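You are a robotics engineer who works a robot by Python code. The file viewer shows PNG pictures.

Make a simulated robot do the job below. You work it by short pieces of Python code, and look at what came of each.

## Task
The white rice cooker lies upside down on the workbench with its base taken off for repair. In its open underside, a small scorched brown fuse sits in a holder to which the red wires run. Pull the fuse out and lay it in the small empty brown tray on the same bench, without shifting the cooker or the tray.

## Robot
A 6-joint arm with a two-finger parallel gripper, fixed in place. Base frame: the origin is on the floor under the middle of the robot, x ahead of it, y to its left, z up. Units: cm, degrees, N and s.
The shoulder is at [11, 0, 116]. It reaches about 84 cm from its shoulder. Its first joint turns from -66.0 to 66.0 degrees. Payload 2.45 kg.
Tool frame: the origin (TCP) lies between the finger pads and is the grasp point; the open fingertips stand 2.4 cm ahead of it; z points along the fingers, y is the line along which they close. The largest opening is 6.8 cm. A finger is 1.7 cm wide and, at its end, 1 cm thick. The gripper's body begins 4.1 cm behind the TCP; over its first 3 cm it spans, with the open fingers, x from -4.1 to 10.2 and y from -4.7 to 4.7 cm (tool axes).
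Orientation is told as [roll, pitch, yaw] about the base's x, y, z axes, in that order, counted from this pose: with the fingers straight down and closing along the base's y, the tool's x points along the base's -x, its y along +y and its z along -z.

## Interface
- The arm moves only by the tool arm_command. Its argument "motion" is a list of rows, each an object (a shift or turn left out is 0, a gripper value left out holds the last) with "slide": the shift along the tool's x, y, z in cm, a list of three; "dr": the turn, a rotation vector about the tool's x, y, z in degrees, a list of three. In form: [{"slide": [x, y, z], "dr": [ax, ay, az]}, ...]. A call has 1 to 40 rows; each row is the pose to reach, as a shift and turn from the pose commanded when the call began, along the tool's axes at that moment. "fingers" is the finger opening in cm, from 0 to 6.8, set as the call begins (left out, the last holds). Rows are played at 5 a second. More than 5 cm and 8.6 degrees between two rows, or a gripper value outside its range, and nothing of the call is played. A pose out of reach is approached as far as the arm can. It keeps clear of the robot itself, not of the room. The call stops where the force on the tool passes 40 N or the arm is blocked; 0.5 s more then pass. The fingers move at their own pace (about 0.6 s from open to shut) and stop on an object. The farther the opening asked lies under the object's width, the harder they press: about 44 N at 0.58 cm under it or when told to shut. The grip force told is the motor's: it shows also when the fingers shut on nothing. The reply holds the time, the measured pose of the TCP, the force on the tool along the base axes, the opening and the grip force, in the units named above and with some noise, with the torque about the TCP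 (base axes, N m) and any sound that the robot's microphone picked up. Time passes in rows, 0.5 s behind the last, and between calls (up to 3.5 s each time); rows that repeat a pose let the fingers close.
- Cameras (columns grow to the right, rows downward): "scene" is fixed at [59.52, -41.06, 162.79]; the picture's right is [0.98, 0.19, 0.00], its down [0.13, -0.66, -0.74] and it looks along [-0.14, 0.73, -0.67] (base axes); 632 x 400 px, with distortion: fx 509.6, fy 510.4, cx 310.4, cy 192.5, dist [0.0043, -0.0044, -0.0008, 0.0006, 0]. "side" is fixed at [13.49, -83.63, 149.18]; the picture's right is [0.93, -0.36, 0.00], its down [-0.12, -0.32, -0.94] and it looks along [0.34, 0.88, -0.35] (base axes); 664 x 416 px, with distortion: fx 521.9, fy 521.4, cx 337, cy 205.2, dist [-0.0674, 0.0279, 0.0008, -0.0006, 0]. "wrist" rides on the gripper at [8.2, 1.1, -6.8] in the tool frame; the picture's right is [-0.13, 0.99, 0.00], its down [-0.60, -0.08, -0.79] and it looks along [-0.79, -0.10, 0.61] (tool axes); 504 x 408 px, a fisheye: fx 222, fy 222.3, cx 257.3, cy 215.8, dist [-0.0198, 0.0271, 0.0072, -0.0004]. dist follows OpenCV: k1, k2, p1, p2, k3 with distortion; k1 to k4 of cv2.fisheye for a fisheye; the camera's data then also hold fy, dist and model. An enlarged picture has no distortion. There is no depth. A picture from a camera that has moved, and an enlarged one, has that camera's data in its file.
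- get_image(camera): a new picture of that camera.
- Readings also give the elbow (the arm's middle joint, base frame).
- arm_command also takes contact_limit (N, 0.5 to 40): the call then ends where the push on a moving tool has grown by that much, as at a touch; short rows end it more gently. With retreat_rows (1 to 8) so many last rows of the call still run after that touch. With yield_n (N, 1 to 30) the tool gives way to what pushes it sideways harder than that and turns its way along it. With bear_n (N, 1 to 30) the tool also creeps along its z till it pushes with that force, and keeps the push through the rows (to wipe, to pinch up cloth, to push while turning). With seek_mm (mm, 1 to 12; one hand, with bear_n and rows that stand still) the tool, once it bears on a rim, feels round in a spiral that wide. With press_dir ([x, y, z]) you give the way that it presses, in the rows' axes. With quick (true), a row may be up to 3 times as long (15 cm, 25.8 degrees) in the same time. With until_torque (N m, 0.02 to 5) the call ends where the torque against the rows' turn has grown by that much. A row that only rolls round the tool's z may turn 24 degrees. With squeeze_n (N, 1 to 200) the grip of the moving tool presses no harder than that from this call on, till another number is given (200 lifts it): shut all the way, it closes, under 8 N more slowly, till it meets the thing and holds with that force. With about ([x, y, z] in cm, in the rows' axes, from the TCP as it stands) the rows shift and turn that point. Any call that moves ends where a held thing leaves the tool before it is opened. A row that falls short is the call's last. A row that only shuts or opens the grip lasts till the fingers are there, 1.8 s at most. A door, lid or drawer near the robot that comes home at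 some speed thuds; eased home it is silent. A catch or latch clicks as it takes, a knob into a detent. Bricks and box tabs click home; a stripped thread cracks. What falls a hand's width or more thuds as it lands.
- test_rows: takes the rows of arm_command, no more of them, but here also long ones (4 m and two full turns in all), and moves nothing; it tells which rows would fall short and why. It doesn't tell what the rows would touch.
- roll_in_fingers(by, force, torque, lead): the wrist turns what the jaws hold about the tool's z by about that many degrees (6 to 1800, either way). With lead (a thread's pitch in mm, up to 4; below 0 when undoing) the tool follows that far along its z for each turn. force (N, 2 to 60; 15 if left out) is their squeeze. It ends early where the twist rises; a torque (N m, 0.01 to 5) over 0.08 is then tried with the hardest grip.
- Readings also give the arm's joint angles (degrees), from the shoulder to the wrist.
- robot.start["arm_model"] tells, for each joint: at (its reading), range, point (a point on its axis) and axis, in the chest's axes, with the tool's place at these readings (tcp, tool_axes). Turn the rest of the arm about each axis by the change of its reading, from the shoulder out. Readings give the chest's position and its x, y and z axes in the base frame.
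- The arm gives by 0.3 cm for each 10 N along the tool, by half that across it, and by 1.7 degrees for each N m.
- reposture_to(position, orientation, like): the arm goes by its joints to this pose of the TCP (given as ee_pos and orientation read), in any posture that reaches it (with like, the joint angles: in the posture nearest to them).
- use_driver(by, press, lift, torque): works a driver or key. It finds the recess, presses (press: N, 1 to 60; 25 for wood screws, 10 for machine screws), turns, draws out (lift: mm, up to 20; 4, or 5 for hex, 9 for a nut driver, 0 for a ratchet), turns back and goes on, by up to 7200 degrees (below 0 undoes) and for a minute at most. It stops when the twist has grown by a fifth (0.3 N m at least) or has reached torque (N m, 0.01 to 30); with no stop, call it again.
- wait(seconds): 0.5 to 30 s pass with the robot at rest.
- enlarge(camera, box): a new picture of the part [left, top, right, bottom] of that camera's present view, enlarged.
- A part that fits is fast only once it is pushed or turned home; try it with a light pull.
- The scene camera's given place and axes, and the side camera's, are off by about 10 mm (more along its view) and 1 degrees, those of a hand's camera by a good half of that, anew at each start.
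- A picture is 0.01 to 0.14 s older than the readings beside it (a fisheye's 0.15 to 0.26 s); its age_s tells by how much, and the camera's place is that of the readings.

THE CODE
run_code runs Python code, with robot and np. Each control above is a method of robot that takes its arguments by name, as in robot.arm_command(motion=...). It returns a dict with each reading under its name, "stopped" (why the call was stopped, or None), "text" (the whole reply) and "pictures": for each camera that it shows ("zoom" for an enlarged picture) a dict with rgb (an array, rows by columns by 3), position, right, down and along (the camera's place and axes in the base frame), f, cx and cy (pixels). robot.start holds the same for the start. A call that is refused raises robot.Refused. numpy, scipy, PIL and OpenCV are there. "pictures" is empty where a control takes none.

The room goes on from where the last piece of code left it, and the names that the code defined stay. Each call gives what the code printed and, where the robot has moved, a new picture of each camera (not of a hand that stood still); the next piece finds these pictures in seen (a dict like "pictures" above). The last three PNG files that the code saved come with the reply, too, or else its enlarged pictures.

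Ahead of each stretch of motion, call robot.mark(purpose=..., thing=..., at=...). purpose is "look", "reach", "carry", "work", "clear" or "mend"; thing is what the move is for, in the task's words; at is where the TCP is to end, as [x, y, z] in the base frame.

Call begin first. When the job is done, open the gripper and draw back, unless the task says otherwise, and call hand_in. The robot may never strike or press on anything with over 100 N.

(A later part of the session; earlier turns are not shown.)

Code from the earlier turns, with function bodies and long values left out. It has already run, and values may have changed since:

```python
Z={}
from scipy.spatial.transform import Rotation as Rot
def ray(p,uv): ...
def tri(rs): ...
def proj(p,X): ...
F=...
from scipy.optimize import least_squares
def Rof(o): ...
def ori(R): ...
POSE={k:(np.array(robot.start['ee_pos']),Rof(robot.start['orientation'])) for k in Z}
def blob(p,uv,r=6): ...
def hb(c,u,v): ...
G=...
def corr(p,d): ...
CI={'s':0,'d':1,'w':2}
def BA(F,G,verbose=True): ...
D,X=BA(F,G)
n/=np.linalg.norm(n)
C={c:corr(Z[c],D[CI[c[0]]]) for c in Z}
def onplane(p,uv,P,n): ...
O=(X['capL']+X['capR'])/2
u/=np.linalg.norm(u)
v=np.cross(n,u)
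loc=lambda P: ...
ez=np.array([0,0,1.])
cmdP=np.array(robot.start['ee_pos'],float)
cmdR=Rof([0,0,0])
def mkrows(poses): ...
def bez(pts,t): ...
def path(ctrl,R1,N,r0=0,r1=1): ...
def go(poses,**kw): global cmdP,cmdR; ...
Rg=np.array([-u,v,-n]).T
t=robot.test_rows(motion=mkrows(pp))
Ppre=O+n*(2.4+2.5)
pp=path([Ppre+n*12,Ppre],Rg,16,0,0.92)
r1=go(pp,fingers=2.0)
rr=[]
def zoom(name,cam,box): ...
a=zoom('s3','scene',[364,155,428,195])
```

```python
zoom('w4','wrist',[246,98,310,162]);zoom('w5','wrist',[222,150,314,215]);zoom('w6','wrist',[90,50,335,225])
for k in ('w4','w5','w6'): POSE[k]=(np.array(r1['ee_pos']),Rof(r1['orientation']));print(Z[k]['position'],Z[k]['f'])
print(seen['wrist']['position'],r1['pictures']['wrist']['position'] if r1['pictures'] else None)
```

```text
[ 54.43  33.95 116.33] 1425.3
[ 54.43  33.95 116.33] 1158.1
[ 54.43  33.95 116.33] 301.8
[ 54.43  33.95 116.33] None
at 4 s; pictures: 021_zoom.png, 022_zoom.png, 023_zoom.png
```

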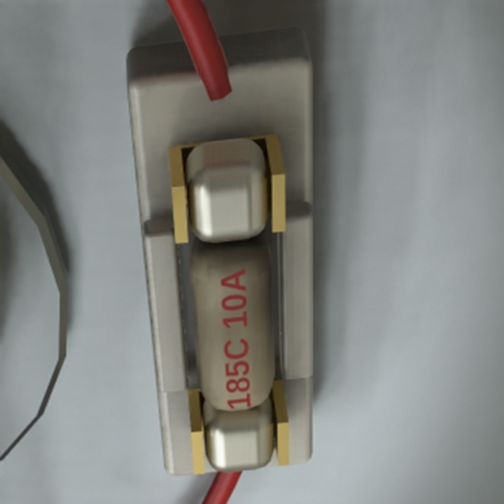

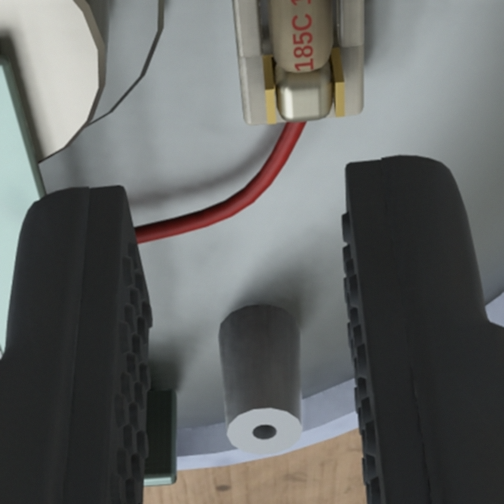

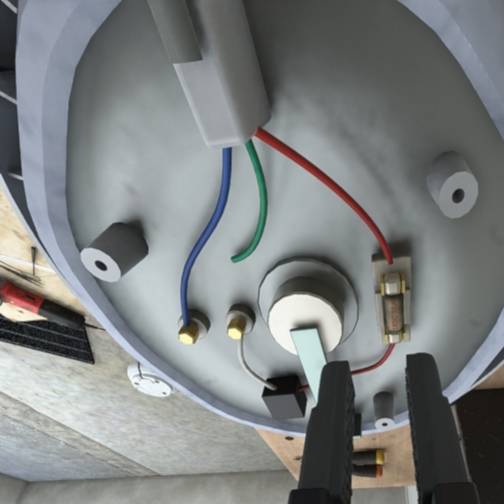

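```python
F['postA']['w6']=(100.5,264.5);F['postB']['w6']=(458,195);F['postC']['w5']=(264.5,431.5)
F['nut1']['w6']=(188,338);F['nut2']['w6']=(235,332);F['green']['w6']=(233,260)
F['lev1']['w6']=(290.5,330.5);F['lev2']['w3']=(47,295)
F['Ln1']={'s2':(182,90),'d2':(231,202),'w2':(310,252),'w4':(172,186)}
F['Ln2']={'s2':(210,105),'d2':(262,201),'w2':(280,269),'w4':(175,243)}
F['Rn1']={'s2':(326,169),'d2':(371,198),'w2':(177,338),'w4':(190,431)}
F['Rn2']={'s2':(355,185),'d2':(402,197),'w2':(153,354),'w4':(193,472)}
F['Rf2']={'s2':(413,153),'d2':(417,178),'w2':(167,373),'w4':(289,464)}
F['Lf1']={'s2':(240,58),'d2':(249,183),'w2':(321,273),'w4':(285,173)}
F['Lf2']={'s2':(267,73),'d2':(279,182),'w4':(286,231)}
F['Rf1']={'s2':(384,137),'d2':(387,179),'w4':(289,422)}
G2=G+[('d3',(295,186.5),(0,-1.93,2.36)),('s3',(215,137),(0,-1.93,2.36)),('s3',(343,66),(0,1.02,2.39)),
      ('w5',(124,185),(0.8,-1.02,2.36)),('w5',(346,163),(0.8,1.02,2.36)),('d3',(374,143),(-0.8,1.02,2.38)),('s3',(377,83),(-0.8,1.02,2.38))]
late={'s3','d3','w3','w4','w5','w6'}
def BA2(F,G):
    names=list(F);X0=[tri([ray(corr(Z[c],D[CI[c[0]]]),uv) for c,uv in F[n].items()])[0] for n in names]
    T0=np.array(robot.start['ee_pos'])
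    def cams(x):
        Dd=x[:18].reshape(3,6);E=x[18:24];RE=Rot.from_rotvec(np.radians(E[3:])).as_matrix()
        C={c:corr(Z[c],Dd[CI[c[0]]]) for c in Z}
        for c in C:
            if c[0]=='w' and c not in late:
                C[c]['position']=T0+E[:3]+RE@(C[c]['position']-T0)
                for a in ('right','down','along'):C[c][a]=RE@C[c][a]
        return C,Dd,E,RE
    def res(x,vb=False):
        C,Dd,E,RE=cams(x);X=x[24:].reshape(-1,3);r=[]
        for n,P in zip(names,X):
            for c,uv in F[n].items():
                s=max(0.0003*Z[c]['f'],0.4 if 'model' in Z[c] else (2 if c in ('w3','w4','w5') else 1.0))*(3 if n in('corner','cloth','cap','capL','capR') else 1)
                r+=list((proj(C[c],P)-uv)/s)
            if vb: print(n,P,[(c,np.round(proj(C[c],P)-uv,1).tolist()) for c,uv in F[n].items()])
        for c,uv,t in G:
            P=POSE[c][0]+POSE[c][1]@np.array(t)
            if c not in late:P=T0+E[:3]+RE@(P-T0)
            s=0.04*Z[c]['f']/np.linalg.norm(P-Z[c]['position'])
            r+=list((proj(C[c],P)-uv)/s)
            if vb: print(c,t,(proj(C[c],P)-uv)/s*.04)
        hz=np.array([P[2] for n,P in zip(names,X) if n[0]=='h' and len(n)==2]);r+=list((hz-hz.mean())/0.05)
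        r+=list((Dd/np.array([[.7,.7,1.2,.7,.7,.7]]*2+[[.4,.4,.7,.4,.4,.4]])).ravel())+list(E/0.25)
        return np.array(r)
    s=least_squares(res,np.r_[D.ravel(),np.zeros(6),np.ravel(X0)],loss='soft_l1',max_nfev=40)
    res(s.x,True);C,Dd,E,RE=cams(s.x);print(Dd,E,s.cost)
    return C,Dd,dict(zip(names,s.x[24:].reshape(-1,3)))
C,D2,X2=BA2(F,G2)
cl=['Ln1','Ln2','Rn1','Rn2','Lf1','Lf2','Rf1','Rf2']
O2=np.mean([X2[k] for k in cl],0)
n2=np.cross(X2['postC']-X2['postA'],X2['postB']-X2['postA']);n2/=np.linalg.norm(n2)
u2=np.mean([X2[k] for k in cl if k[0]=='R'],0)-np.mean([X2[k] for k in cl if k[0]=='L'],0);u2/=np.linalg.norm(u2)
Tp,Tr=POSE['w4']
np.set_printoptions(precision=3,suppress=True)
print('O2',O2,'in tool',Tr.T@(O2-Tp),'u',Tr.T@u2,'n',Tr.T@n2)
for k in cl:print(k,Tr.T@(X2[k]-O2))
```

```text
postA [ 51.66  22.55 105.59] [('s1', [0.0, -0.6]), ('d1', [-0.7, 0.3]), ('w1', [-0.9, 0.8]), ('w6', [-0.1, -0.2])]
postB [ 59.56  32.04 105.57] [('s1', [-0.0, -0.4]), ('d1', [0.6, 0.6]), ('w1', [0.3, 0.1]), ('w6', [-0.2, -0.1])]
postC [ 65.61  22.51 107.25] [('s1', [-0.3, -0.1]), ('d1', [-0.5, 0.4]), ('w1', [-0.6, 0.7]), ('w5', [0.9, 0.5])]
nut1 [ 54.93  20.49 105.46] [('s1', [0.7, 1.5]), ('d1', [0.0, -0.2]), ('w1', [1.5, 0.4]), ('w6', [-0.9, -0.2])]
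nut2 [ 56.49  22.27 105.51] [('s1', [0.5, 0.3]), ('d1', [-0.7, 0.1]), ('w1', [0.3, -0.2]), ('w6', [-0.0, 0.5])]
green [ 55.32  24.39 103.83] [('s1', [-0.2, -0.6]), ('d1', [0.4, -0.3]), ('w1', [-1.1, -0.6]), ('w6', [0.0, -0.3])]
lev1 [ 58.11  24.5  106.03] [('s2', [0.1, -2.7]), ('d2', [-2.1, 0.7]), ('w2', [-0.6, 0.5]), ('w6', [-0.5, -1.3])]
lev2 [ 58.94  25.35 106.08] [('s2', [0.9, 0.1]), ('w2', [0.1, 0.6]), ('w3', [-2.0, -1.8])]
capL [ 60.48  28.37 105.3 ] [('s2', [-0.6, 2.1]), ('d2', [-0.7, 2.1]), ('w2', [0.6, 1.1])]
capR [ 62.31  26.79 105.66] [('s2', [-0.2, 0.5]), ('d2', [0.5, 0.1]), ('w2', [0.2, 0.1])]
h1 [37.3  24.43 88.31] [('s0', [0.1, 0.2]), ('d0', [0.1, 0.4]), ('w0', [0.4, -0.0])]
h2 [45.65 16.01 88.31] [('s0', [0.0, 0.3]), ('d0', [0.0, 0.3]), ('w0', [0.5, 0.0])]
h3 [54.08  7.64 88.26] [('dt', [-0.3, -0.6]), ('wt', [-0.3, 0.1])]
h4 [62.43 -0.76 88.25] [('st', [-0.2, 0.0]), ('dt', [0.3, -0.9]), ('wt', [-0.2, -0.2])]
h5 [70.54 -9.25 88.3 ] [('d0', [-0.0, 0.4]), ('w0', [0.2, 0.1])]
h6 [ 78.86 -17.64  88.3 ] [('d0', [-0.0, 0.3]), ('w0', [0.2, 0.2])]
cap [ 79.6   44.04 108.75] [('s0', [-0.2, -0.1]), ('dg', [0.5, 1.2]), ('w0', [0.6, 0.8])]
cloth [33.04 24.4  88.64] [('sg', [-0.6, -1.0]), ('d0', [0.6, 0.5])]
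corner [ 38.72 101.73  87.96] [('s0', [-0.1, -0.2]), ('d0', [0.2, 0.2])]
Ln1 [ 59.99  28.23 105.25] [('s2', [0.1, -2.4]), ('d2', [0.3, -0.7]), ('w2', [-0.5, -0.3]), ('w4', [-0.1, -0.3])]
Ln2 [ 60.36  27.87 105.31] [('s2', [0.9, 0.9]), ('d2', [-1.9, 0.6]), ('w2', [0.2, 0.4]), ('w4', [-0.3, -0.0])]
Rn1 [ 61.8   26.57 105.62] [('s2', [0.1, 1.1]), ('d2', [0.1, -0.2]), ('w2', [0.3, -1.1]), ('w4', [0.9, 1.6])]
Rn2 [ 62.15  26.25 105.7 ] [('s2', [0.2, 0.9]), ('d2', [-3.2, -0.5]), ('w2', [-0.1, -0.9]), ('w4', [1.3, 1.9])]
Rf2 [ 62.8   26.95 105.71] [('s2', [-0.3, 0.9]), ('d2', [0.7, -0.3]), ('w2', [0.2, -0.6]), ('w4', [0.7, 1.0])]
Lf1 [ 60.64  28.92 105.24] [('s2', [-0.7, 0.3]), ('d2', [2.5, 0.6]), ('w2', [0.3, 0.0]), ('w4', [0.1, 0.0])]
Lf2 [ 61.    28.59 105.34] [('s2', [0.6, -0.0]), ('d2', [-0.1, -0.3]), ('w4', [-0.3, -0.2])]
Rf1 [ 62.43  27.29 105.63] [('s2', [-1.4, 0.1]), ('d2', [2.0, -0.4]), ('w4', [0.3, -0.1])]
dg (0, -4.35, 2.37) [ 0.02 -0.01]
dg (0, 3.42, 2.38) [-0.    0.02]
sg (0, -4.35, 2.37) [ 0.03 -0.02]
sg (-0.78, 3.42, 2.38) [-0.09  0.02]
wg (0.78, -3.42, 2.35) [-0.01 -0.02]
wg (-0.78, -3.4, 2.3) [ 0.03 -0.02]
wg (0.78, 3.42, 2.35) [-0.18 -0.01]
wg (-0.78, 3.4, 2.3) [-0.16  0.06]
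d3 (0, -1.93, 2.36) [-0.   -0.01]
s3 (0, -1.93, 2.36) [ 0.02 -0.04]
s3 (0, 1.02, 2.39) [-0.02 -0.  ]
w5 (0.8, -1.02, 2.36) [ 0.11 -0.02]
w5 (0.8, 1.02, 2.36) [ 0.02 -0.02]
d3 (-0.8, 1.02, 2.38) [ 0.03 -0.03]
s3 (-0.8, 1.02, 2.38) [-0.01  0.  ]
[[-0.1  -0.22  0.92  0.01  0.09  0.09]
 [ 0.45  0.2   0.94 -0.28  0.52  0.3 ]
 [-0.4  -0.23  0.33 -0.07 -0.25 -0.09]] [ 0.38  0.64 -0.36 -0.11  0.19  0.05] 39.480876513140984
O2 [ 61.397  27.585 105.474] in tool [0.406 0.712 5.465] u [-1.    -0.016 -0.004] n [ 0.003  0.007 -1.   ]
Ln1 [ 1.497 -0.445 -0.003]
Ln2 [ 0.98  -0.469  0.012]
Rn1 [-0.983 -0.494 -0.001]
Rn2 [-1.47  -0.501 -0.011]
Lf1 [1.471 0.503 0.017]
Lf2 [ 0.975  0.491 -0.004]
Rf1 [-0.981  0.464 -0.003]
Rf2 [-1.488  0.452 -0.007]
at 4 s; pictures: none, as the robot has not moved
```

```python
dP=Tr@np.array([0.406,0.70,2.6]);R1=cmdR@Rot.from_rotvec(np.radians([0.3,-0.2,0.9])).as_matrix()
P1=cmdP+dP
robot.mark(purpose='reach',thing='the scorched brown fuse',at=(Tp+dP).tolist())
r2=go(path([P1+n2*1.2,P1],R1,6),contact_limit=5)
zoom('s7','scene',[375,165,423,195]);zoom('d7','side',[328,183,376,213]);zoom('w7','wrist',[222,120,314,212])
for k in ('s7','d7','w7'):
    POSE[k]=(np.array(r2['ee_pos']),Rof(r2['orientation']))
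    C[k]=corr(Z[k],D2[CI[k[0]]])
    print(k,{c:proj(C[k],X2[c]).round(1).tolist() for c in cl})
    print([proj(C[k],POSE[k][0]+POSE[k][1]@np.array(t)).round(1) for t in [(0,-1.93,2.36),(0,1.02,2.39),(-.8,1.02,2.38),(.8,-1.02,2.36),(.8,1.02,2.36)]])
print(POSE['w7'][1].T@(O2-POSE['w7'][0]))
```

```text
time_s: 5.3
ee_pos: [60.73, 27.84, 108.25]
orientation: [0.3, -9.2, -42.7]
contact_force: [0.1, 0.0, 0.5]
ft_torque: [0.03, 0.0, 0.02]
width: 1.99
finger_force: 0.0
joint angles: [-31.9, 42.9, 0.0, 71.4, -9.8, 63.4, 78.6]
elbow: [31.11, 12.5, 137.33]
joints allow a turn about the tool's z of: [90.0, -250.0]
chest position: [11.09, 0.06, 115.92]
chest axes: [[1.0, 0.0, 0.0], [0.0, 1.0, 0.0], [0.0, 0.0, 1.0]]
cmd [ 60.822  27.847 108.213] [  0.3    -9.005 -42.631]
s7 {'Ln1': [164.8, 121.8], 'Ln2': [191.6, 138.9], 'Rn1': [298.8, 198.6], 'Rn2': [325.9, 213.4], 'Lf1': [218.0, 94.6], 'Lf2': [244.4, 108.2], 'Rf1': [351.5, 167.9], 'Rf2': [379.5, 183.6]}
[array([135.8, 181.7]), array([302.7,  94.1]), array([346.5, 117.4]), array([144.8, 129.5]), array([259.4,  68.5])]
d7 {'Ln1': [210.2, 215.6], 'Ln2': [237.1, 216.0], 'Rn1': [340.7, 212.4], 'Rn2': [366.5, 211.2], 'Lf1': [229.1, 199.1], 'Lf2': [254.7, 197.4], 'Rf1': [357.4, 194.5], 'Rf2': [384.1, 193.6]}
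[array([239.9, 219. ]), array([297. , 167.1]), array([338.8, 165.1]), array([215.5, 203.7]), array([255.1, 167.1])]
w7 {'Ln1': [193.7, 195.6], 'Ln2': [198.8, 236.8], 'Rn1': [221.0, 372.4], 'Rn2': [225.6, 401.7], 'Lf1': [289.6, 185.1], 'Lf2': [292.4, 227.5], 'Rf1': [303.3, 364.4], 'Rf2': [305.3, 394.9]}
[array([ 50.8, 339.7]), array([327.6, 311.6]), array([330. , 367.1]), array([121.2, 272.7]), array([325.1, 252.3])]
[-0.211  0.25   2.848]
at 5 s; pictures: scene, wrist, side, 025_zoom.png, 026_zoom.png, 027_zoom.png
```

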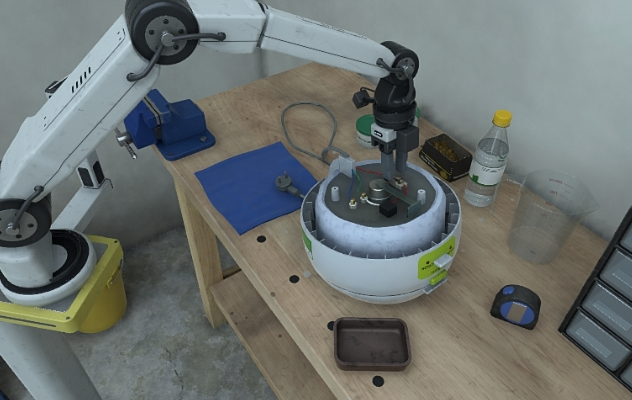

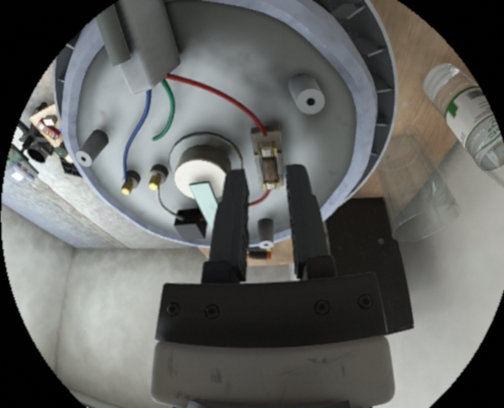

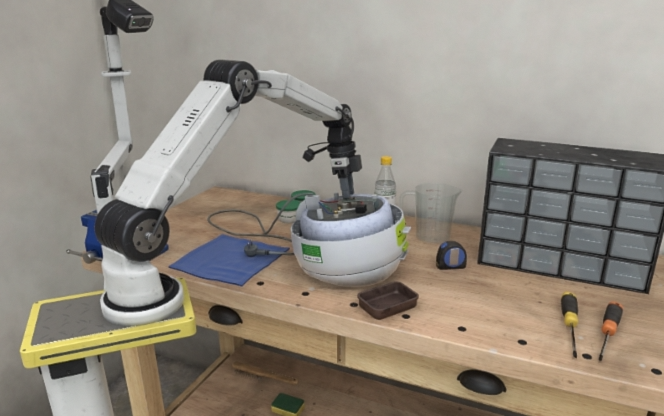

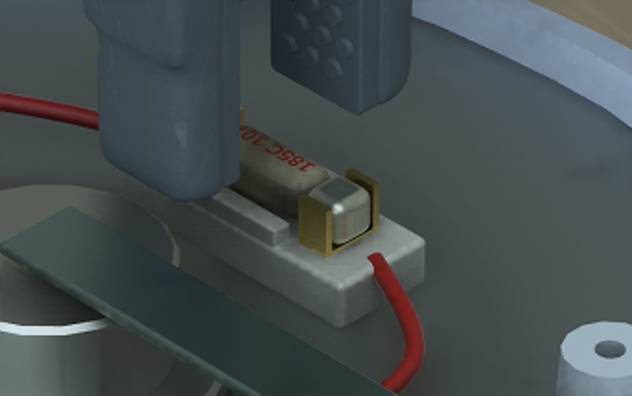

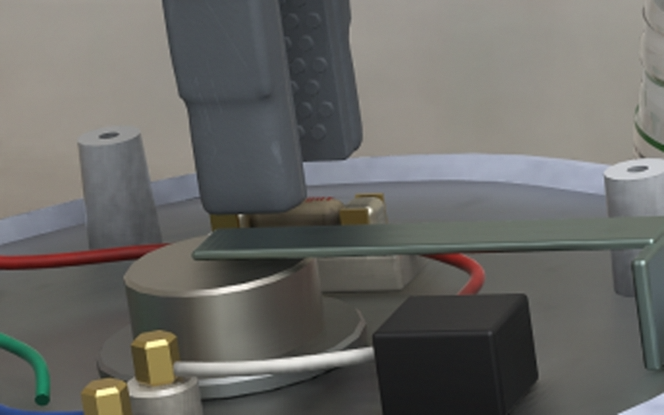

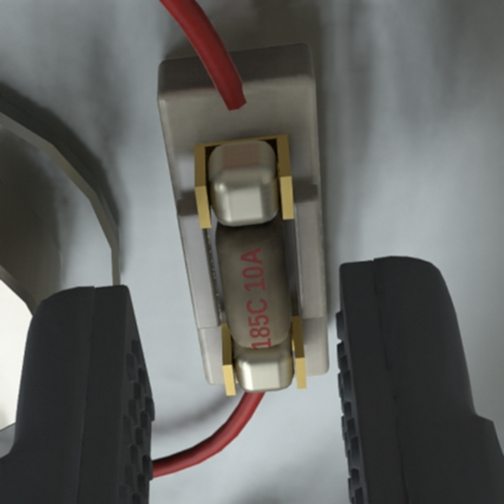

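```python
def camT(p):
    M=np.array([p['right'],p['down'],p['along']]).T;U,_,V=np.linalg.svd(M);return np.array(p['position']),U@V
c4p,c4R=camT(Z['w4'])
def pose_from(p):
    cp,cR=camT(p);A=cR@c4R.T
    return cp+A@(Tp-c4p),A@Tr
T7,R7=pose_from(Z['w7']);print(T7,ori(R7),R7.T@(O2-T7))
def fit(wk,wobs,gobs):
    T,R=pose_from(Z[wk]);Cw=corr(Z[wk],D2[2])
    def res(e):
        RE=Rot.from_rotvec(np.radians(e[3:])).as_matrix();r=[]
        for k,uv in wobs.items():
            P=T+RE.T@(X2[k]-T-e[:3]);r+=list((proj(Cw,P)-uv)/2.5)
        for c,uv,t in gobs:
            r+=list((proj(corr(Z[c],D2[CI[c[0]]]),T+e[:3]+RE@R@np.array(t))-uv)/2.5)
        return np.r_[r,e[:3]/.3,e[3:]/.1]
    s=least_squares(res,np.zeros(6));e=s.x;RE=Rot.from_rotvec(np.radians(e[3:])).as_matrix()
    print('e',e,'res',(s.fun[:-6]*2.5).round(1));Rt=RE@R
    print('fuse in tool',Rt.T@(O2-T-e[:3]),Rt.T@u2,Rt.T@n2)
wobs={'Ln1':(195,187),'Ln2':(200,228),'Rn1':(223,366),'Rn2':(226,395),'Lf1':(291,176),'Lf2':(294,218),'Rf1':(304,358),'Rf2':(306,388)}
gobs=[('s7',(143,181),(0,-1.93,2.36)),('s7',(314,92),(0,1.02,2.39)),('s7',(359,114),(-.8,1.02,2.38)),('d7',(247,213),(0,-1.93,2.36)),('d7',(345,160),(-.8,1.02,2.38))]
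fit('w7',wobs,gobs);fit('w7',wobs,[]);fit('w7',{},gobs)
```

```text
[ 60.892  27.894 108.327] [  0.433  -8.979 -42.383] [-0.129  0.09   2.91 ]
e [ 0.017 -0.069  0.036  0.017 -0.021 -0.022] res [ 1.6  1.1  1.7  1.7  0.6  0.6  2.2  1.1  1.9  1.5  1.6  2.2  2.2  0.4
  2.1  1.2  8.2 -3.3  3.2 -3.1  2.3 -1.7  3.  -0.9  3.  -2.2]
fuse in tool [-0.065  0.128  2.937] [-1.    -0.001  0.001] [-0.002  0.002 -1.   ]
e [ 0.04  -0.065  0.043  0.002  0.001  0.003] res [-0.3 -0.4 -0.1  0.3 -1.  -0.5  0.6  0.   0.1  0.1 -0.2  0.9  0.5 -0.7
  0.5  0.2]
fuse in tool [-0.049  0.11   2.941] [-1.    -0.001  0.001] [-0.002  0.002 -1.   ]
e [-0.04  -0.102  0.016 -0.    -0.002 -0.012] res [ 3.3 -1.  -1.6 -0.8 -2.5  0.6  0.7  1.1  0.7 -0.1]
fuse in tool [-0.087  0.192  2.92 ] [-1.    -0.001  0.001] [-0.002  0.002 -1.   ]
at 5 s; pictures: none, as the robot has not moved
```

```python
dP=R7@np.array([-0.06,0.13,1.0]);P1=cmdP+dP
robot.mark(purpose='reach',thing='the scorched brown fuse',at=(T7+dP).tolist())
r3=go(path([P1+n2*.6,P1],cmdR,4),contact_limit=4)
zoom('s8','scene',[375,165,423,195]);zoom('d8','side',[328,183,376,213]);zoom('w8','wrist',[222,120,314,212])
T8,R8=pose_from(Z['w8']);print(T8,ori(R8),R8.T@(O2-T8))
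```

```text
time_s: 6.6
ee_pos: [61.12, 27.8, 107.21]
orientation: [0.4, -9.2, -42.7]
contact_force: [-0.4, -0.4, 0.4]
ft_torque: [0.01, -0.03, 0.04]
width: 1.99
finger_force: 0.0
joint angles: [-31.7, 44.1, 0.0, 71.1, -9.8, 62.4, 78.7]
elbow: [31.66, 12.74, 136.84]
joints allow a turn about the tool's z of: [90.0, -250.0]
chest position: [11.09, 0.06, 115.92]
chest axes: [[1.0, 0.0, 0.0], [0.0, 1.0, 0.0], [0.0, 0.0, 1.0]]
cmd [ 61.073  27.803 107.236] [  0.3    -9.005 -42.631]
[ 61.265  27.931 107.296] [  0.371  -9.097 -42.389] [-0.039 -0.179  1.851]
at 7 s; pictures: scene, wrist, side, 030_zoom.png, 031_zoom.png, 032_zoom.png
```

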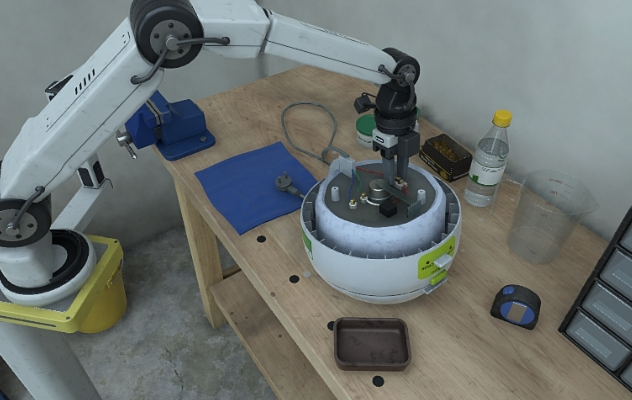

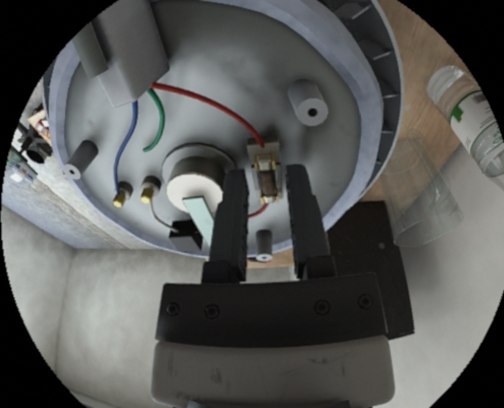

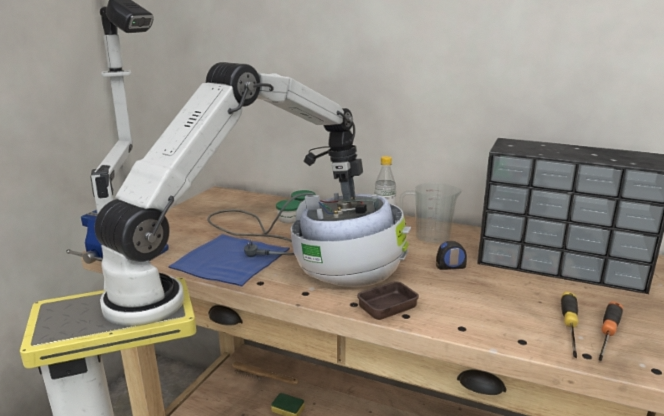

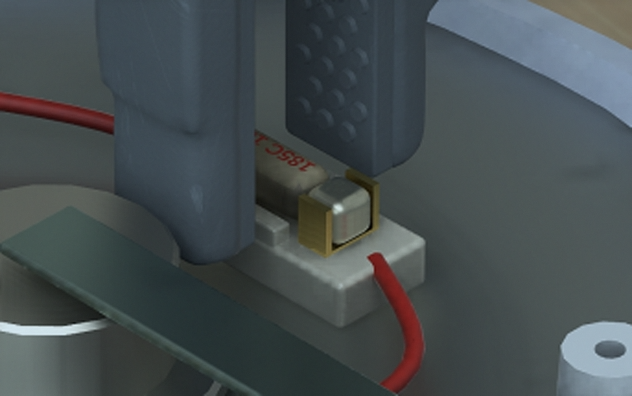

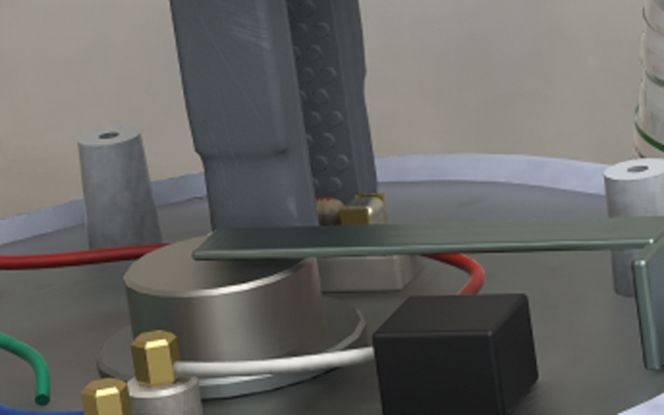

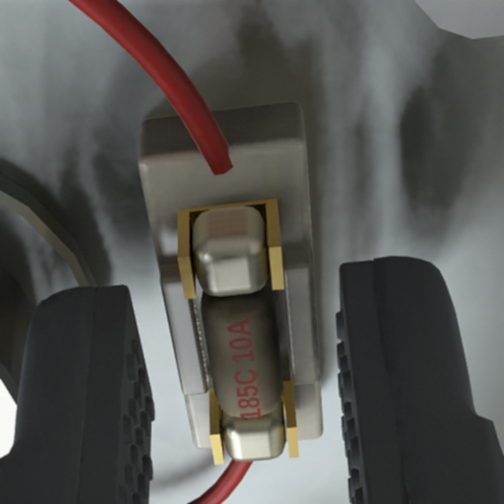

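```python
wobs={'Ln1':(177,257),'Ln2':(183,299),'Rn1':(210,436),'Rn2':(215,464),'Lf1':(281,246),'Lf2':(284,289),'Rf1':(297,428),'Rf2':(299,457)}
gobs=[('s8',(328,153),(0,1.02,2.39)),('s8',(373,175),(-.8,1.02,2.38))]
fit('w8',wobs,gobs);fit('w8',wobs,[])
B2=np.array([u2,np.cross(n2,u2),n2])
for nm,ob in {'wall nearR':{'s2':(301,205),'w2':(163,311),'w4':(160,391)},'wall nearL':{'s2':(204,151),'w2':(249,256),'w4':(145,235)},'wall innerR':{'s2':(316,197),'w4':(186,390)}}.items():
    P,e=tri([ray(C[c],uv) for c,uv in ob.items()]);print(nm,B2@(P-O2),e)
```

```text
e [-0.092 -0.107  0.016  0.014  0.006 -0.006] res [ 0.9  0.7  1.   0.1 -0.7 -1.6 -0.4 -0.7 -0.7  1.1 -0.4  1.  -0.8 -1.5
 -0.4 -0.3  0.1 -0.  -1.   1.5]
fuse in tool [-0.032 -0.038  1.867] [-1.    -0.001  0.002] [-0.004  0.001 -1.   ]
e [-0.035 -0.167 -0.048  0.002 -0.001 -0.008] res [ 0.4 -0.1  0.6 -0.3 -0.8 -0.8 -0.5  0.3 -0.2  0.2  0.2  0.5 -0.2 -0.7
  0.2  0.7]
fuse in tool [ 0.039 -0.031  1.79 ] [-1.    -0.001  0.003] [-0.004  0.001 -1.   ]
wall nearR [ 0.809 -0.754 -0.52 ] [0.044 0.059 0.024]
wall nearL [-0.828 -0.757 -0.504] [0.02  0.036 0.022]
wall innerR [ 0.831 -0.494 -0.477] [0.003 0.003]
at 7 s; pictures: none, as the robot has not moved
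```

```python
P1=cmdP+n2*0.13
robot.mark(purpose='reach',thing='the scorched brown fuse',at=P1.tolist())
r4=go([(P1,cmdR)],fingers=1.6)
r5=go([(cmdP,cmdR)]*3,fingers=0,squeeze_n=25)
zoom('s9','scene',[375,165,423,195]);zoom('w9','wrist',[222,120,314,212])
```

```text
time_s: 7.1
ee_pos: [61.05, 27.89, 107.42]
orientation: [0.4, -9.2, -42.7]
contact_force: [0.7, -0.5, -0.4]
ft_torque: [-0.01, 0.03, 0.0]
width: 1.58
finger_force: 0.1
joint angles: [-31.7, 44.1, 0.0, 71.0, -9.8, 62.6, 78.7]
elbow: [31.57, 12.89, 136.93]
joints allow a turn about the tool's z of: [90.0, -250.0]
chest position: [11.09, 0.06, 115.92]
chest axes: [[1.0, 0.0, 0.0], [0.0, 1.0, 0.0], [0.0, 0.0, 1.0]]
cmd [ 61.058  27.816 107.365] [  0.3    -9.005 -42.631]
time_s: 8.3
ee_pos: [61.04, 27.88, 107.44]
orientation: [0.3, -9.1, -42.5]
contact_force: [-0.8, -0.9, -0.2]
mean force: [-0.02, -0.09, 0.28]
ft_torque: [-0.02, 0.01, 0.05]
width: 0.64
finger_force: 35.1
joint angles: [-31.7, 44.0, 0.0, 71.0, -9.8, 62.6, 78.6]
elbow: [31.57, 12.89, 136.93]
joints allow a turn about the tool's z of: [90.0, -250.0]
chest position: [11.09, 0.06, 115.92]
chest axes: [[1.0, 0.0, 0.0], [0.0, 1.0, 0.0], [0.0, 0.0, 1.0]]
cmd [ 61.058  27.816 107.365] [  0.3    -9.005 -42.631]
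at 8 s; pictures: scene, wrist, side, 036_zoom.png, 037_zoom.png
```

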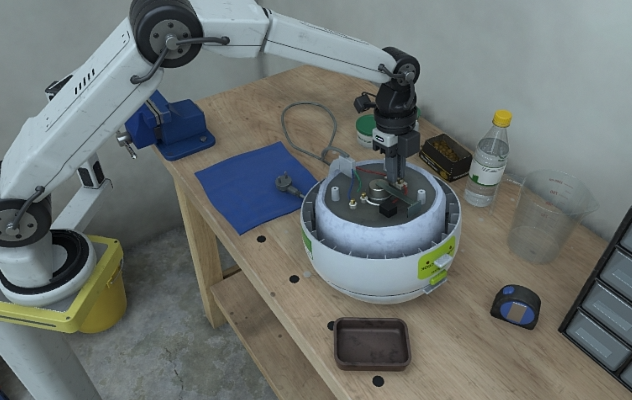

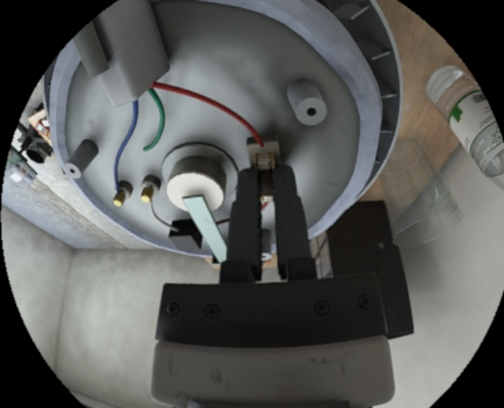

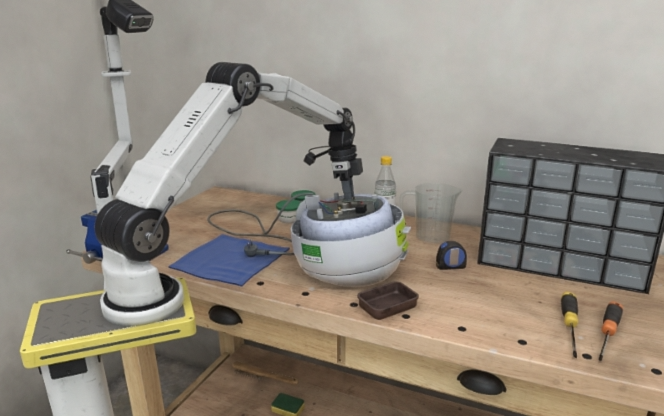

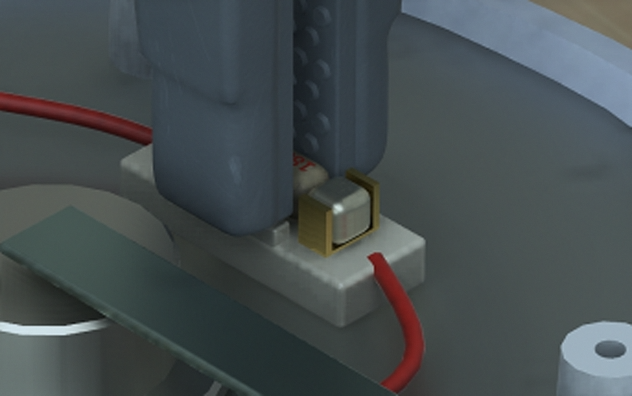

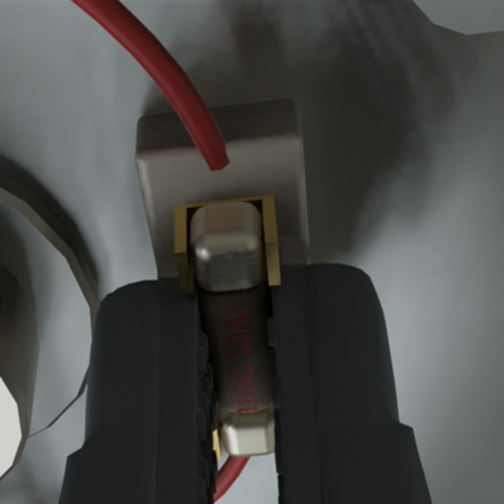

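```python
P0_=cmdP.copy()
robot.mark(purpose='work',thing='the scorched brown fuse',at=(P0_+n2*3).tolist())
r6=go([(P0_+n2*s,cmdR) for s in (0.15,0.35,0.6,0.85,1.15,1.55,2.0,2.5,3.0)],contact_limit=16)
zoom('s10','scene',[364,155,428,195]);zoom('d10','side',[320,173,378,209]);zoom('w10','wrist',[218,92,322,196])
```

```text
time_s: 10.5
ee_pos: [60.82, 28.08, 110.41]
orientation: [0.3, -9.1, -42.7]
contact_force: [-0.1, 0.2, -0.2]
ft_torque: [-0.06, -0.03, 0.03]
width: 0.76
finger_force: 0.1
joint angles: [-32.1, 41.8, 0.0, 69.5, -9.5, 66.2, 78.4]
elbow: [30.79, 12.43, 137.6]
joints allow a turn about the tool's z of: [90.0, -250.0]
chest position: [11.09, 0.06, 115.92]
chest axes: [[1.0, 0.0, 0.0], [0.0, 1.0, 0.0], [0.0, 0.0, 1.0]]
heard: pop
cmd [ 60.705  28.116 110.329] [  0.3    -9.005 -42.631]
at 11 s; pictures: scene, wrist, side, 040_zoom.png, 041_zoom.png, 042_zoom.png
```

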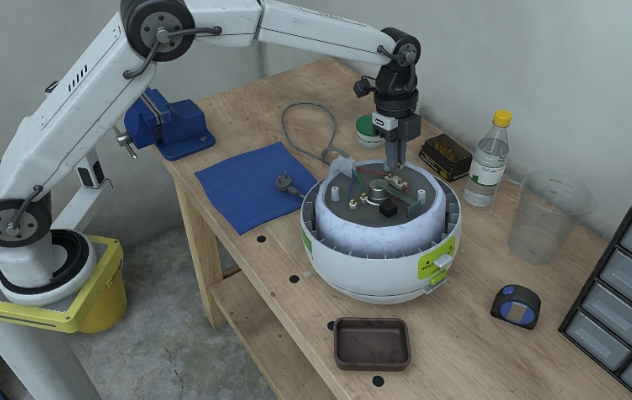

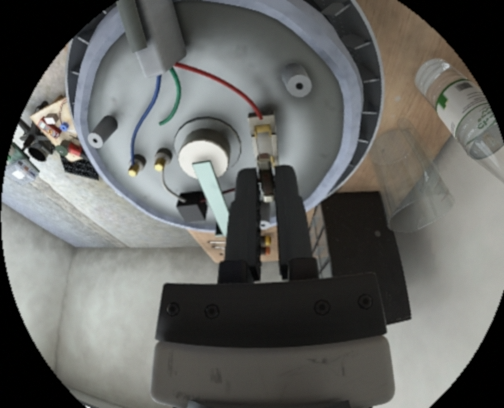

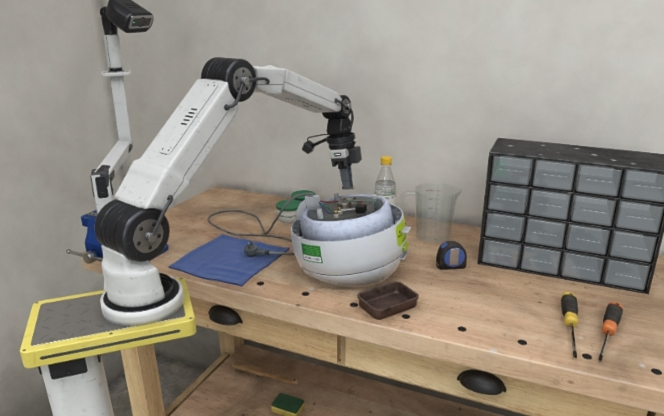

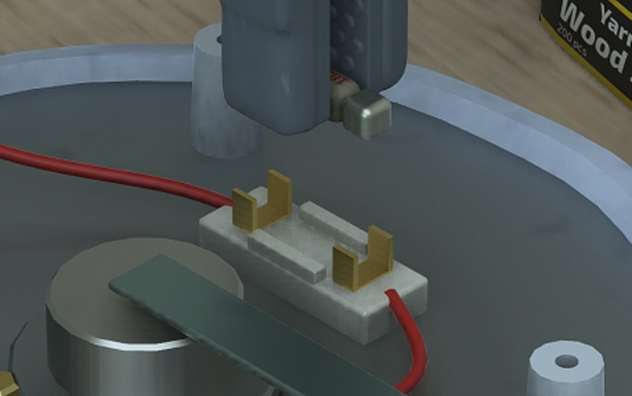

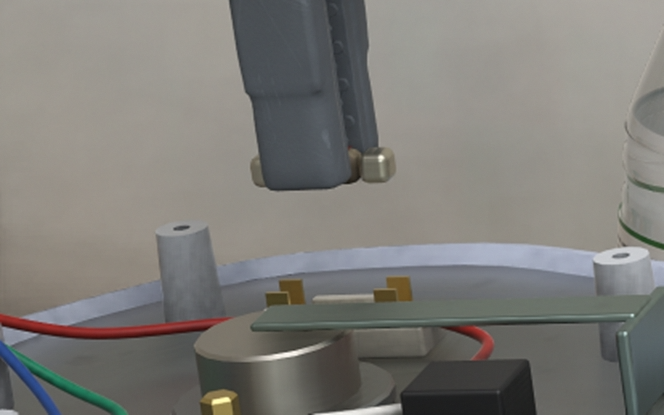

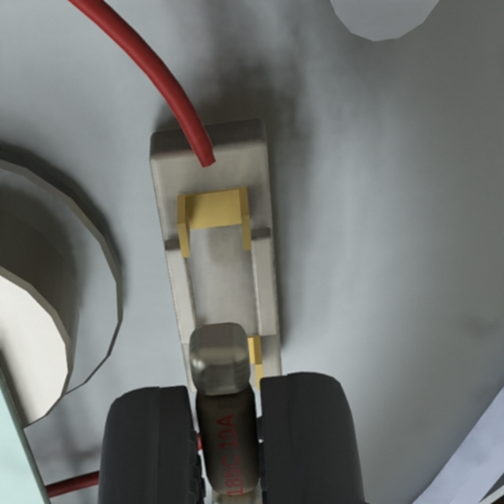

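```python
g=robot.get_image(camera='wrist');print(g['text'],g.keys())
zoom('s11','scene',[364,150,428,190]);zoom('d11','side',[328,170,368,195]);zoom('w11','wrist',[232,145,302,215])
```

```text
taken dict_keys(['stopped', 'text', 'taken', 'pictures'])
at 11 s; pictures: 045_zoom.png, 046_zoom.png, 047_zoom.png
```

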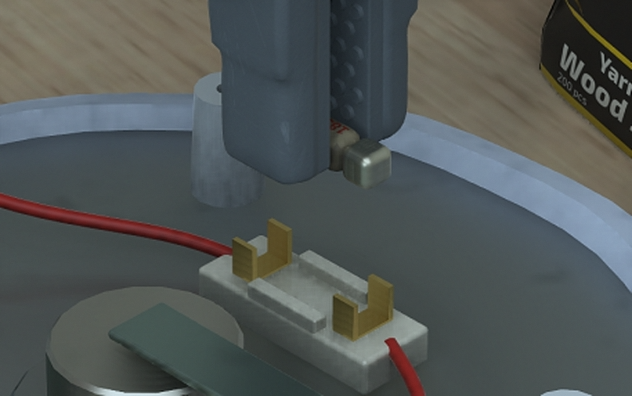

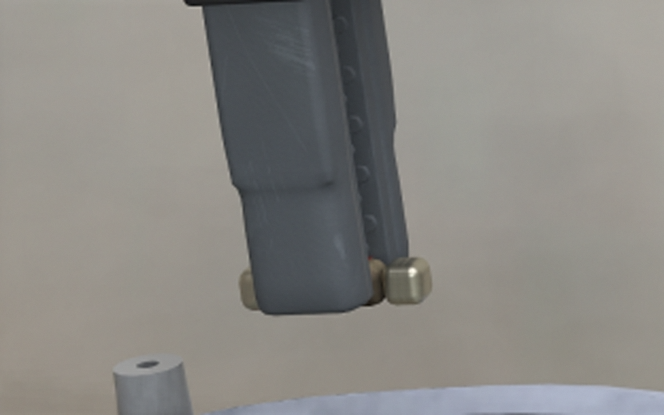

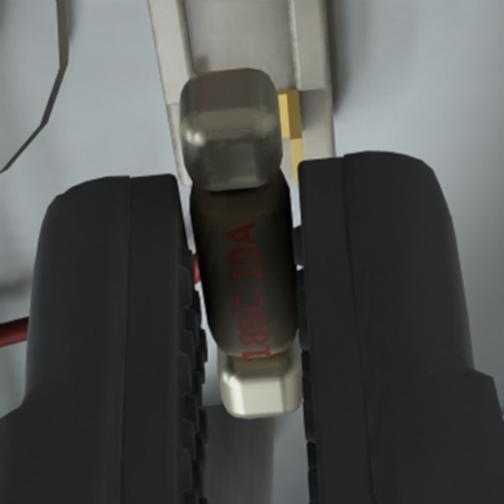

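```python
robot.mark(purpose='mend',thing='the scorched brown fuse',at=cmdP.tolist())
r7=go([(cmdP,cmdR)],fingers=0,squeeze_n=200)
zoom('s12','scene',[364,150,428,190]);zoom('d12','side',[328,170,368,195]);zoom('w12','wrist',[232,145,302,215])
for zz in (90.6,90.9,91.2):
    a=np.array([onplane(C['st'],uv,ez*zz,ez)[:2] for uv in [(135,56),(474,61),(503,284),(135,280)]]);b=np.array([onplane(C['dt'],uv,ez*zz,ez)[:2] for uv in [(97,180),(400,74),(575,185),(265,299)]])
    c=np.array([onplane(C['wt'],uv,ez*zz,ez)[:2] for uv in [(334,152),(334,418),(145,462),(109,215)]])
    print(zz,a.mean(0),b.mean(0),c.mean(0),a.tolist())
```

```text
time_s: 11.0
ee_pos: [60.82, 28.09, 110.42]
orientation: [0.3, -9.1, -42.7]
contact_force: [0.0, 0.8, 0.0]
mean force: [0.31, -0.12, 0.03]
ft_torque: [0.01, -0.01, 0.01]
width: 0.61
finger_force: 43.9
joint angles: [-32.1, 41.8, 0.0, 69.5, -9.5, 66.2, 78.4]
elbow: [30.79, 12.43, 137.6]
joints allow a turn about the tool's z of: [90.0, -250.0]
chest position: [11.09, 0.06, 115.92]
chest axes: [[1.0, 0.0, 0.0], [0.0, 1.0, 0.0], [0.0, 0.0, 1.0]]
cmd [ 60.705  28.116 110.329] [  0.3    -9.005 -42.631]
90.6 [60.7    4.562] [60.964  4.824] [60.929  4.478] [[54.144450326187254, 7.78461348188295], [65.94119733404663, 9.78235652205285], [67.27524453215429, 1.3759887319048119], [55.439700442024225, -0.6956280696868475]]
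90.9 [60.694  4.374] [60.722  4.37 ] [60.753  4.404] [[54.1658837938084, 7.583645870604407], [65.9132914851917, 9.573033448371739], [67.2417590962439, 1.201824879705363], [55.45571658948598, -0.8611274860954197]]
91.2 [60.688  4.187] [60.48   3.916] [60.577  4.331] [[54.18731726142955, 7.382678259325878], [65.88538563633678, 9.363710374690626], [67.20827366033352, 1.0276610275059141], [55.47173273694773, -1.0266269025039776]]
at 11 s; pictures: scene, wrist, side, 049_zoom.png, 050_zoom.png, 051_zoom.png
```

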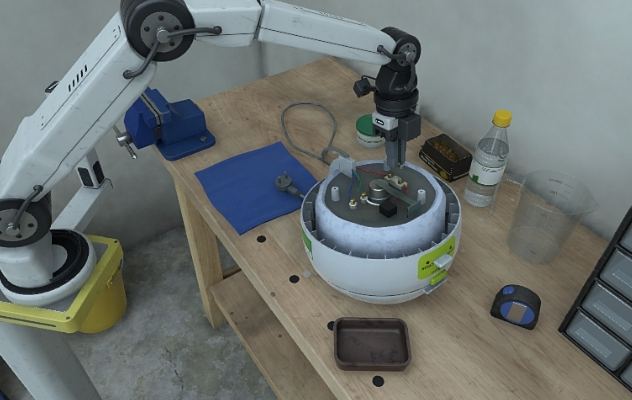

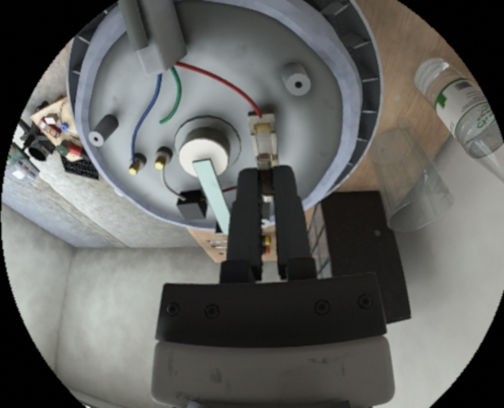

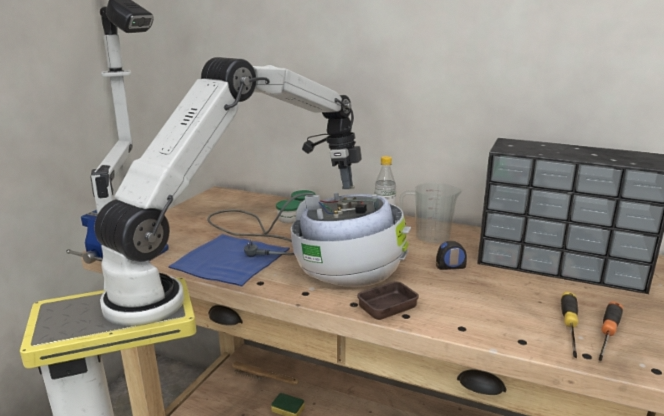

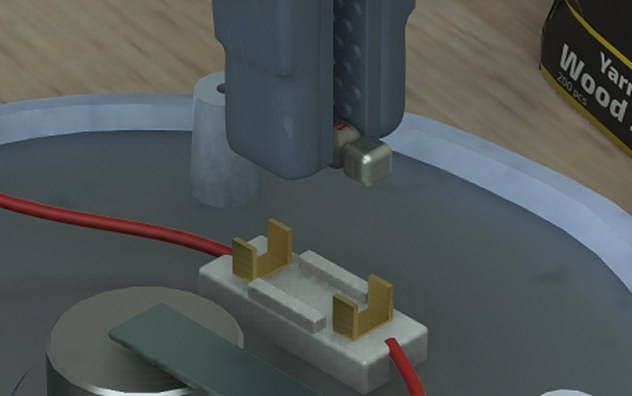

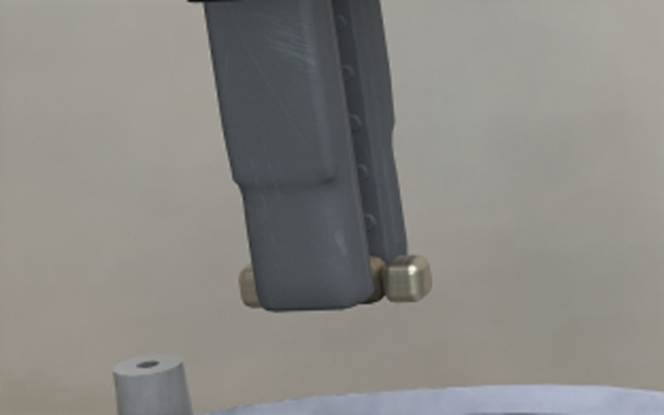

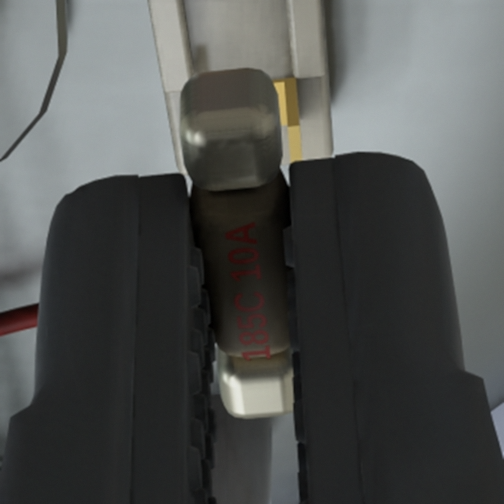

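```python
sp=[(602,430),(612,470),(650,500),(740,517),(830,510),(900,470),(922,420),(905,372),(630,372)]
dp=[(583,460),(600,475),(680,482),(760,463),(805,432),(795,412)]
def rs(x):
    c=O2+B2.T@x[:3];r=[]
    for k,L in (('s0',sp),('d0',dp)):
        for a,b in L:
            r.append((np.linalg.norm(onplane(C[k],(a/2,b/2),c,n2)-c)-x[3])*(1 if k=='s0' else .5))
    return r
s=least_squares(rs,[0,-4,-5,13]);cc=O2+B2.T@s.x[:3];print(s.x,cc,np.round(s.fun,2))
Rc=s.x[3]+0.3
def clear(P):
    q=(P-cc)@B2.T;rad=np.hypot(q[:,0],q[:,1])
    def cyl(R,top):
        a=rad-R;b=q[:,2]-top
        return np.where((a>0)|(b>0),np.hypot(np.clip(a,0,None),np.clip(b,0,None)),np.maximum(a,b))
    return np.minimum(cyl(Rc,0.2),cyl(10.8,-s.x[2]+1.0))
hand=np.array([[x,y,z] for x in (-1.5,1.5) for y in (-1.6,1.6) for z in (2.8,0,-2)]+[[x,y,z] for x in (-4.5,0,4.5) for y in (-4.7,0,4.7) for z in (-4.1,-6,-8,-10,-12,-15,-18,-21)]+[[x,y,z] for x in (7,11) for y in (-1.5,3.5) for z in (-5.5,-8,-11)])
Rt=Rof([0,0,10]);Pt=np.array([60.7,3.7,94.5])
pp=path([cmdP+np.array([0,-6,7]),np.array([60.7,1.0,118]),np.array([60.7,2.8,110]),Pt],Rt,20,0.03,0.65)
for P,R in pp: print(P,ori(R),clear(P+hand@R.T).min().round(1))
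print(robot.test_rows(motion=mkrows(pp))['text'])
```

```text
[ 0.155 -4.128 -3.979 13.619] [ 59.194  24.036 101.543] [-0.13  0.44  0.42 -0.38 -0.11 -0.11 -0.05  0.39 -0.35 -0.08 -0.04  0.09
 -0.09 -0.05 -0.08]
[ 60.705  27.912 110.557] [  0.3    -9.005 -42.631] 1.3
[ 60.705  27.282 111.166] [  0.3    -9.005 -42.631] 1.9
[ 60.705  26.183 112.006] [  0.088  -8.592 -39.995] 2.6
[ 60.705  24.603 112.922] [ -0.177  -7.997 -36.295] 3.3
[ 60.705  22.574 113.787] [ -0.443  -7.256 -31.835] 3.9
[ 60.704  20.155 114.505] [ -0.676  -6.387 -26.748] 4.4
[ 60.704  17.42  114.988] [ -0.841  -5.411 -21.164] 4.5
[ 60.703  14.458 115.135] [ -0.911  -4.356 -15.21 ] 4.5
[ 60.702  11.385 114.806] [-0.867 -3.255 -9.011] 4.3
[ 60.702   8.405 113.791] [-0.699 -2.143 -2.689] 5.0
[ 60.701   5.907 111.887] [-0.41  -1.055  3.632] 6.4
[ 60.7     4.317 109.251] [-0.012 -0.027  9.831] 5.3
[ 60.7     3.58  106.383] [ 0.  0. 10.] 5.0
[ 60.7     3.345 103.616] [ 0.  0. 10.] 4.7
[ 60.7     3.347 101.092] [ 0.  0. 10.] 2.8
[60.7    3.438 98.886] [ 0.  0. 10.] 2.1
[60.7    3.544 97.062] [ 0.  0. 10.] 1.8
[60.7    3.629 95.681] [ 0.  0. 10.] 1.6
[60.7    3.682 94.806] [ 0.  0. 10.] 1.4
[60.7  3.7 94.5] [ 0.  0. 10.] 1.3
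every row is in reach
at 11 s; pictures: scene, wrist, side
```

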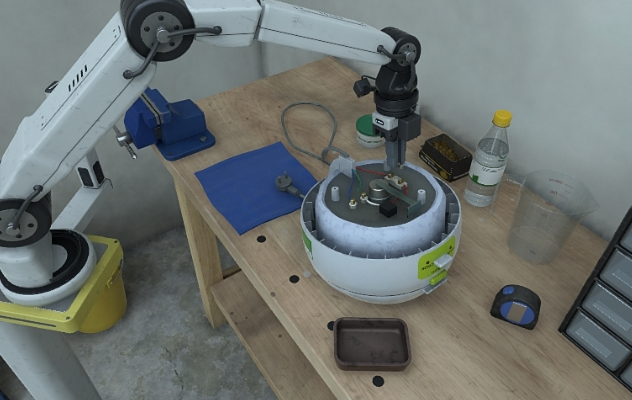

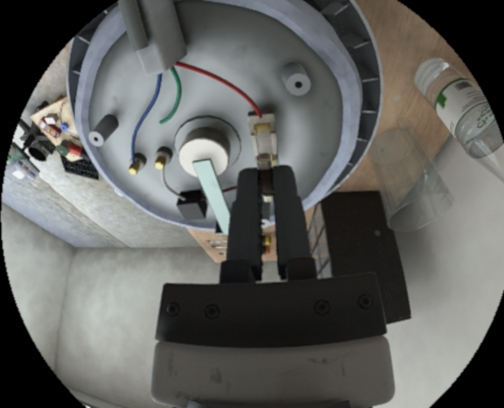

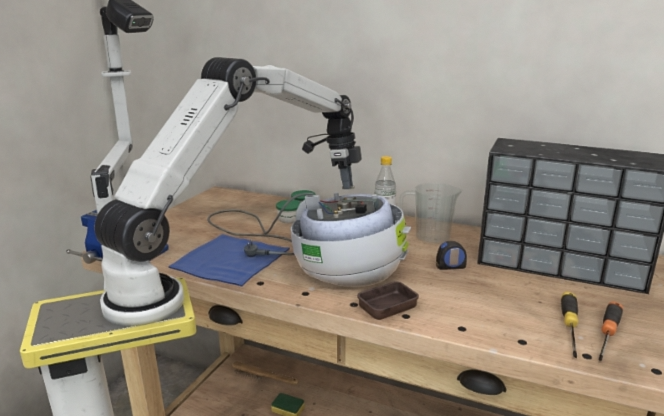

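```python
Rt=Rof([5,0,10]);Pt=np.array([60.7,3.1,95.0])
pp=path([cmdP+np.array([0,-6,7]),np.array([60.7,1.0,117]),np.array([60.7,2.4,110]),Pt],Rt,20,0.03,0.68)
print([clear(P+hand@R.T).min().round(1) for P,R in pp])
robot.mark(purpose='carry',thing='the fuse, to the small brown tray',at=Pt.tolist())
r8=go(pp)
zoom('s13','scene',[300,270,450,390]);zoom('d13','side',[330,245,450,325]);zoom('w13','wrist',[170,50,370,230])
T13,R13=pose_from(Z['w13']);print(T13)
```

```text
[np.float64(1.3), np.float64(1.9), np.float64(2.5), np.float64(3.2), np.float64(3.8), np.float64(4.1), np.float64(4.2), np.float64(4.3), np.float64(4.0), np.float64(4.7), np.float64(6.3), np.float64(5.5), np.float64(5.1), np.float64(5.2), np.float64(4.0), np.float64(3.1), np.float64(2.8), np.float64(2.6), np.float64(2.4), np.float64(2.4)]
time_s: 15.3
ee_pos: [60.71, 3.14, 95.11]
orientation: [4.7, 0.0, 10.0]
contact_force: [0.6, -0.1, -0.2]
ft_torque: [-0.01, -0.02, -0.02]
width: 0.61
finger_force: 43.7
joint angles: [-2.0, 45.6, 0.0, 91.9, 6.9, 43.3, -13.1]
elbow: [35.71, 1.15, 136.06]
joints allow a turn about the tool's z of: [180.0, -160.0]
chest position: [11.09, 0.06, 115.92]
chest axes: [[1.0, 0.0, 0.0], [0.0, 1.0, 0.0], [0.0, 0.0, 1.0]]
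cmd [60.7  3.1 95. ] [ 5.  0. 10.]
[60.498  3.214 95.172]
at 15 s; pictures: scene, wrist, side, 056_zoom.png, 057_zoom.png, 058_zoom.png
```

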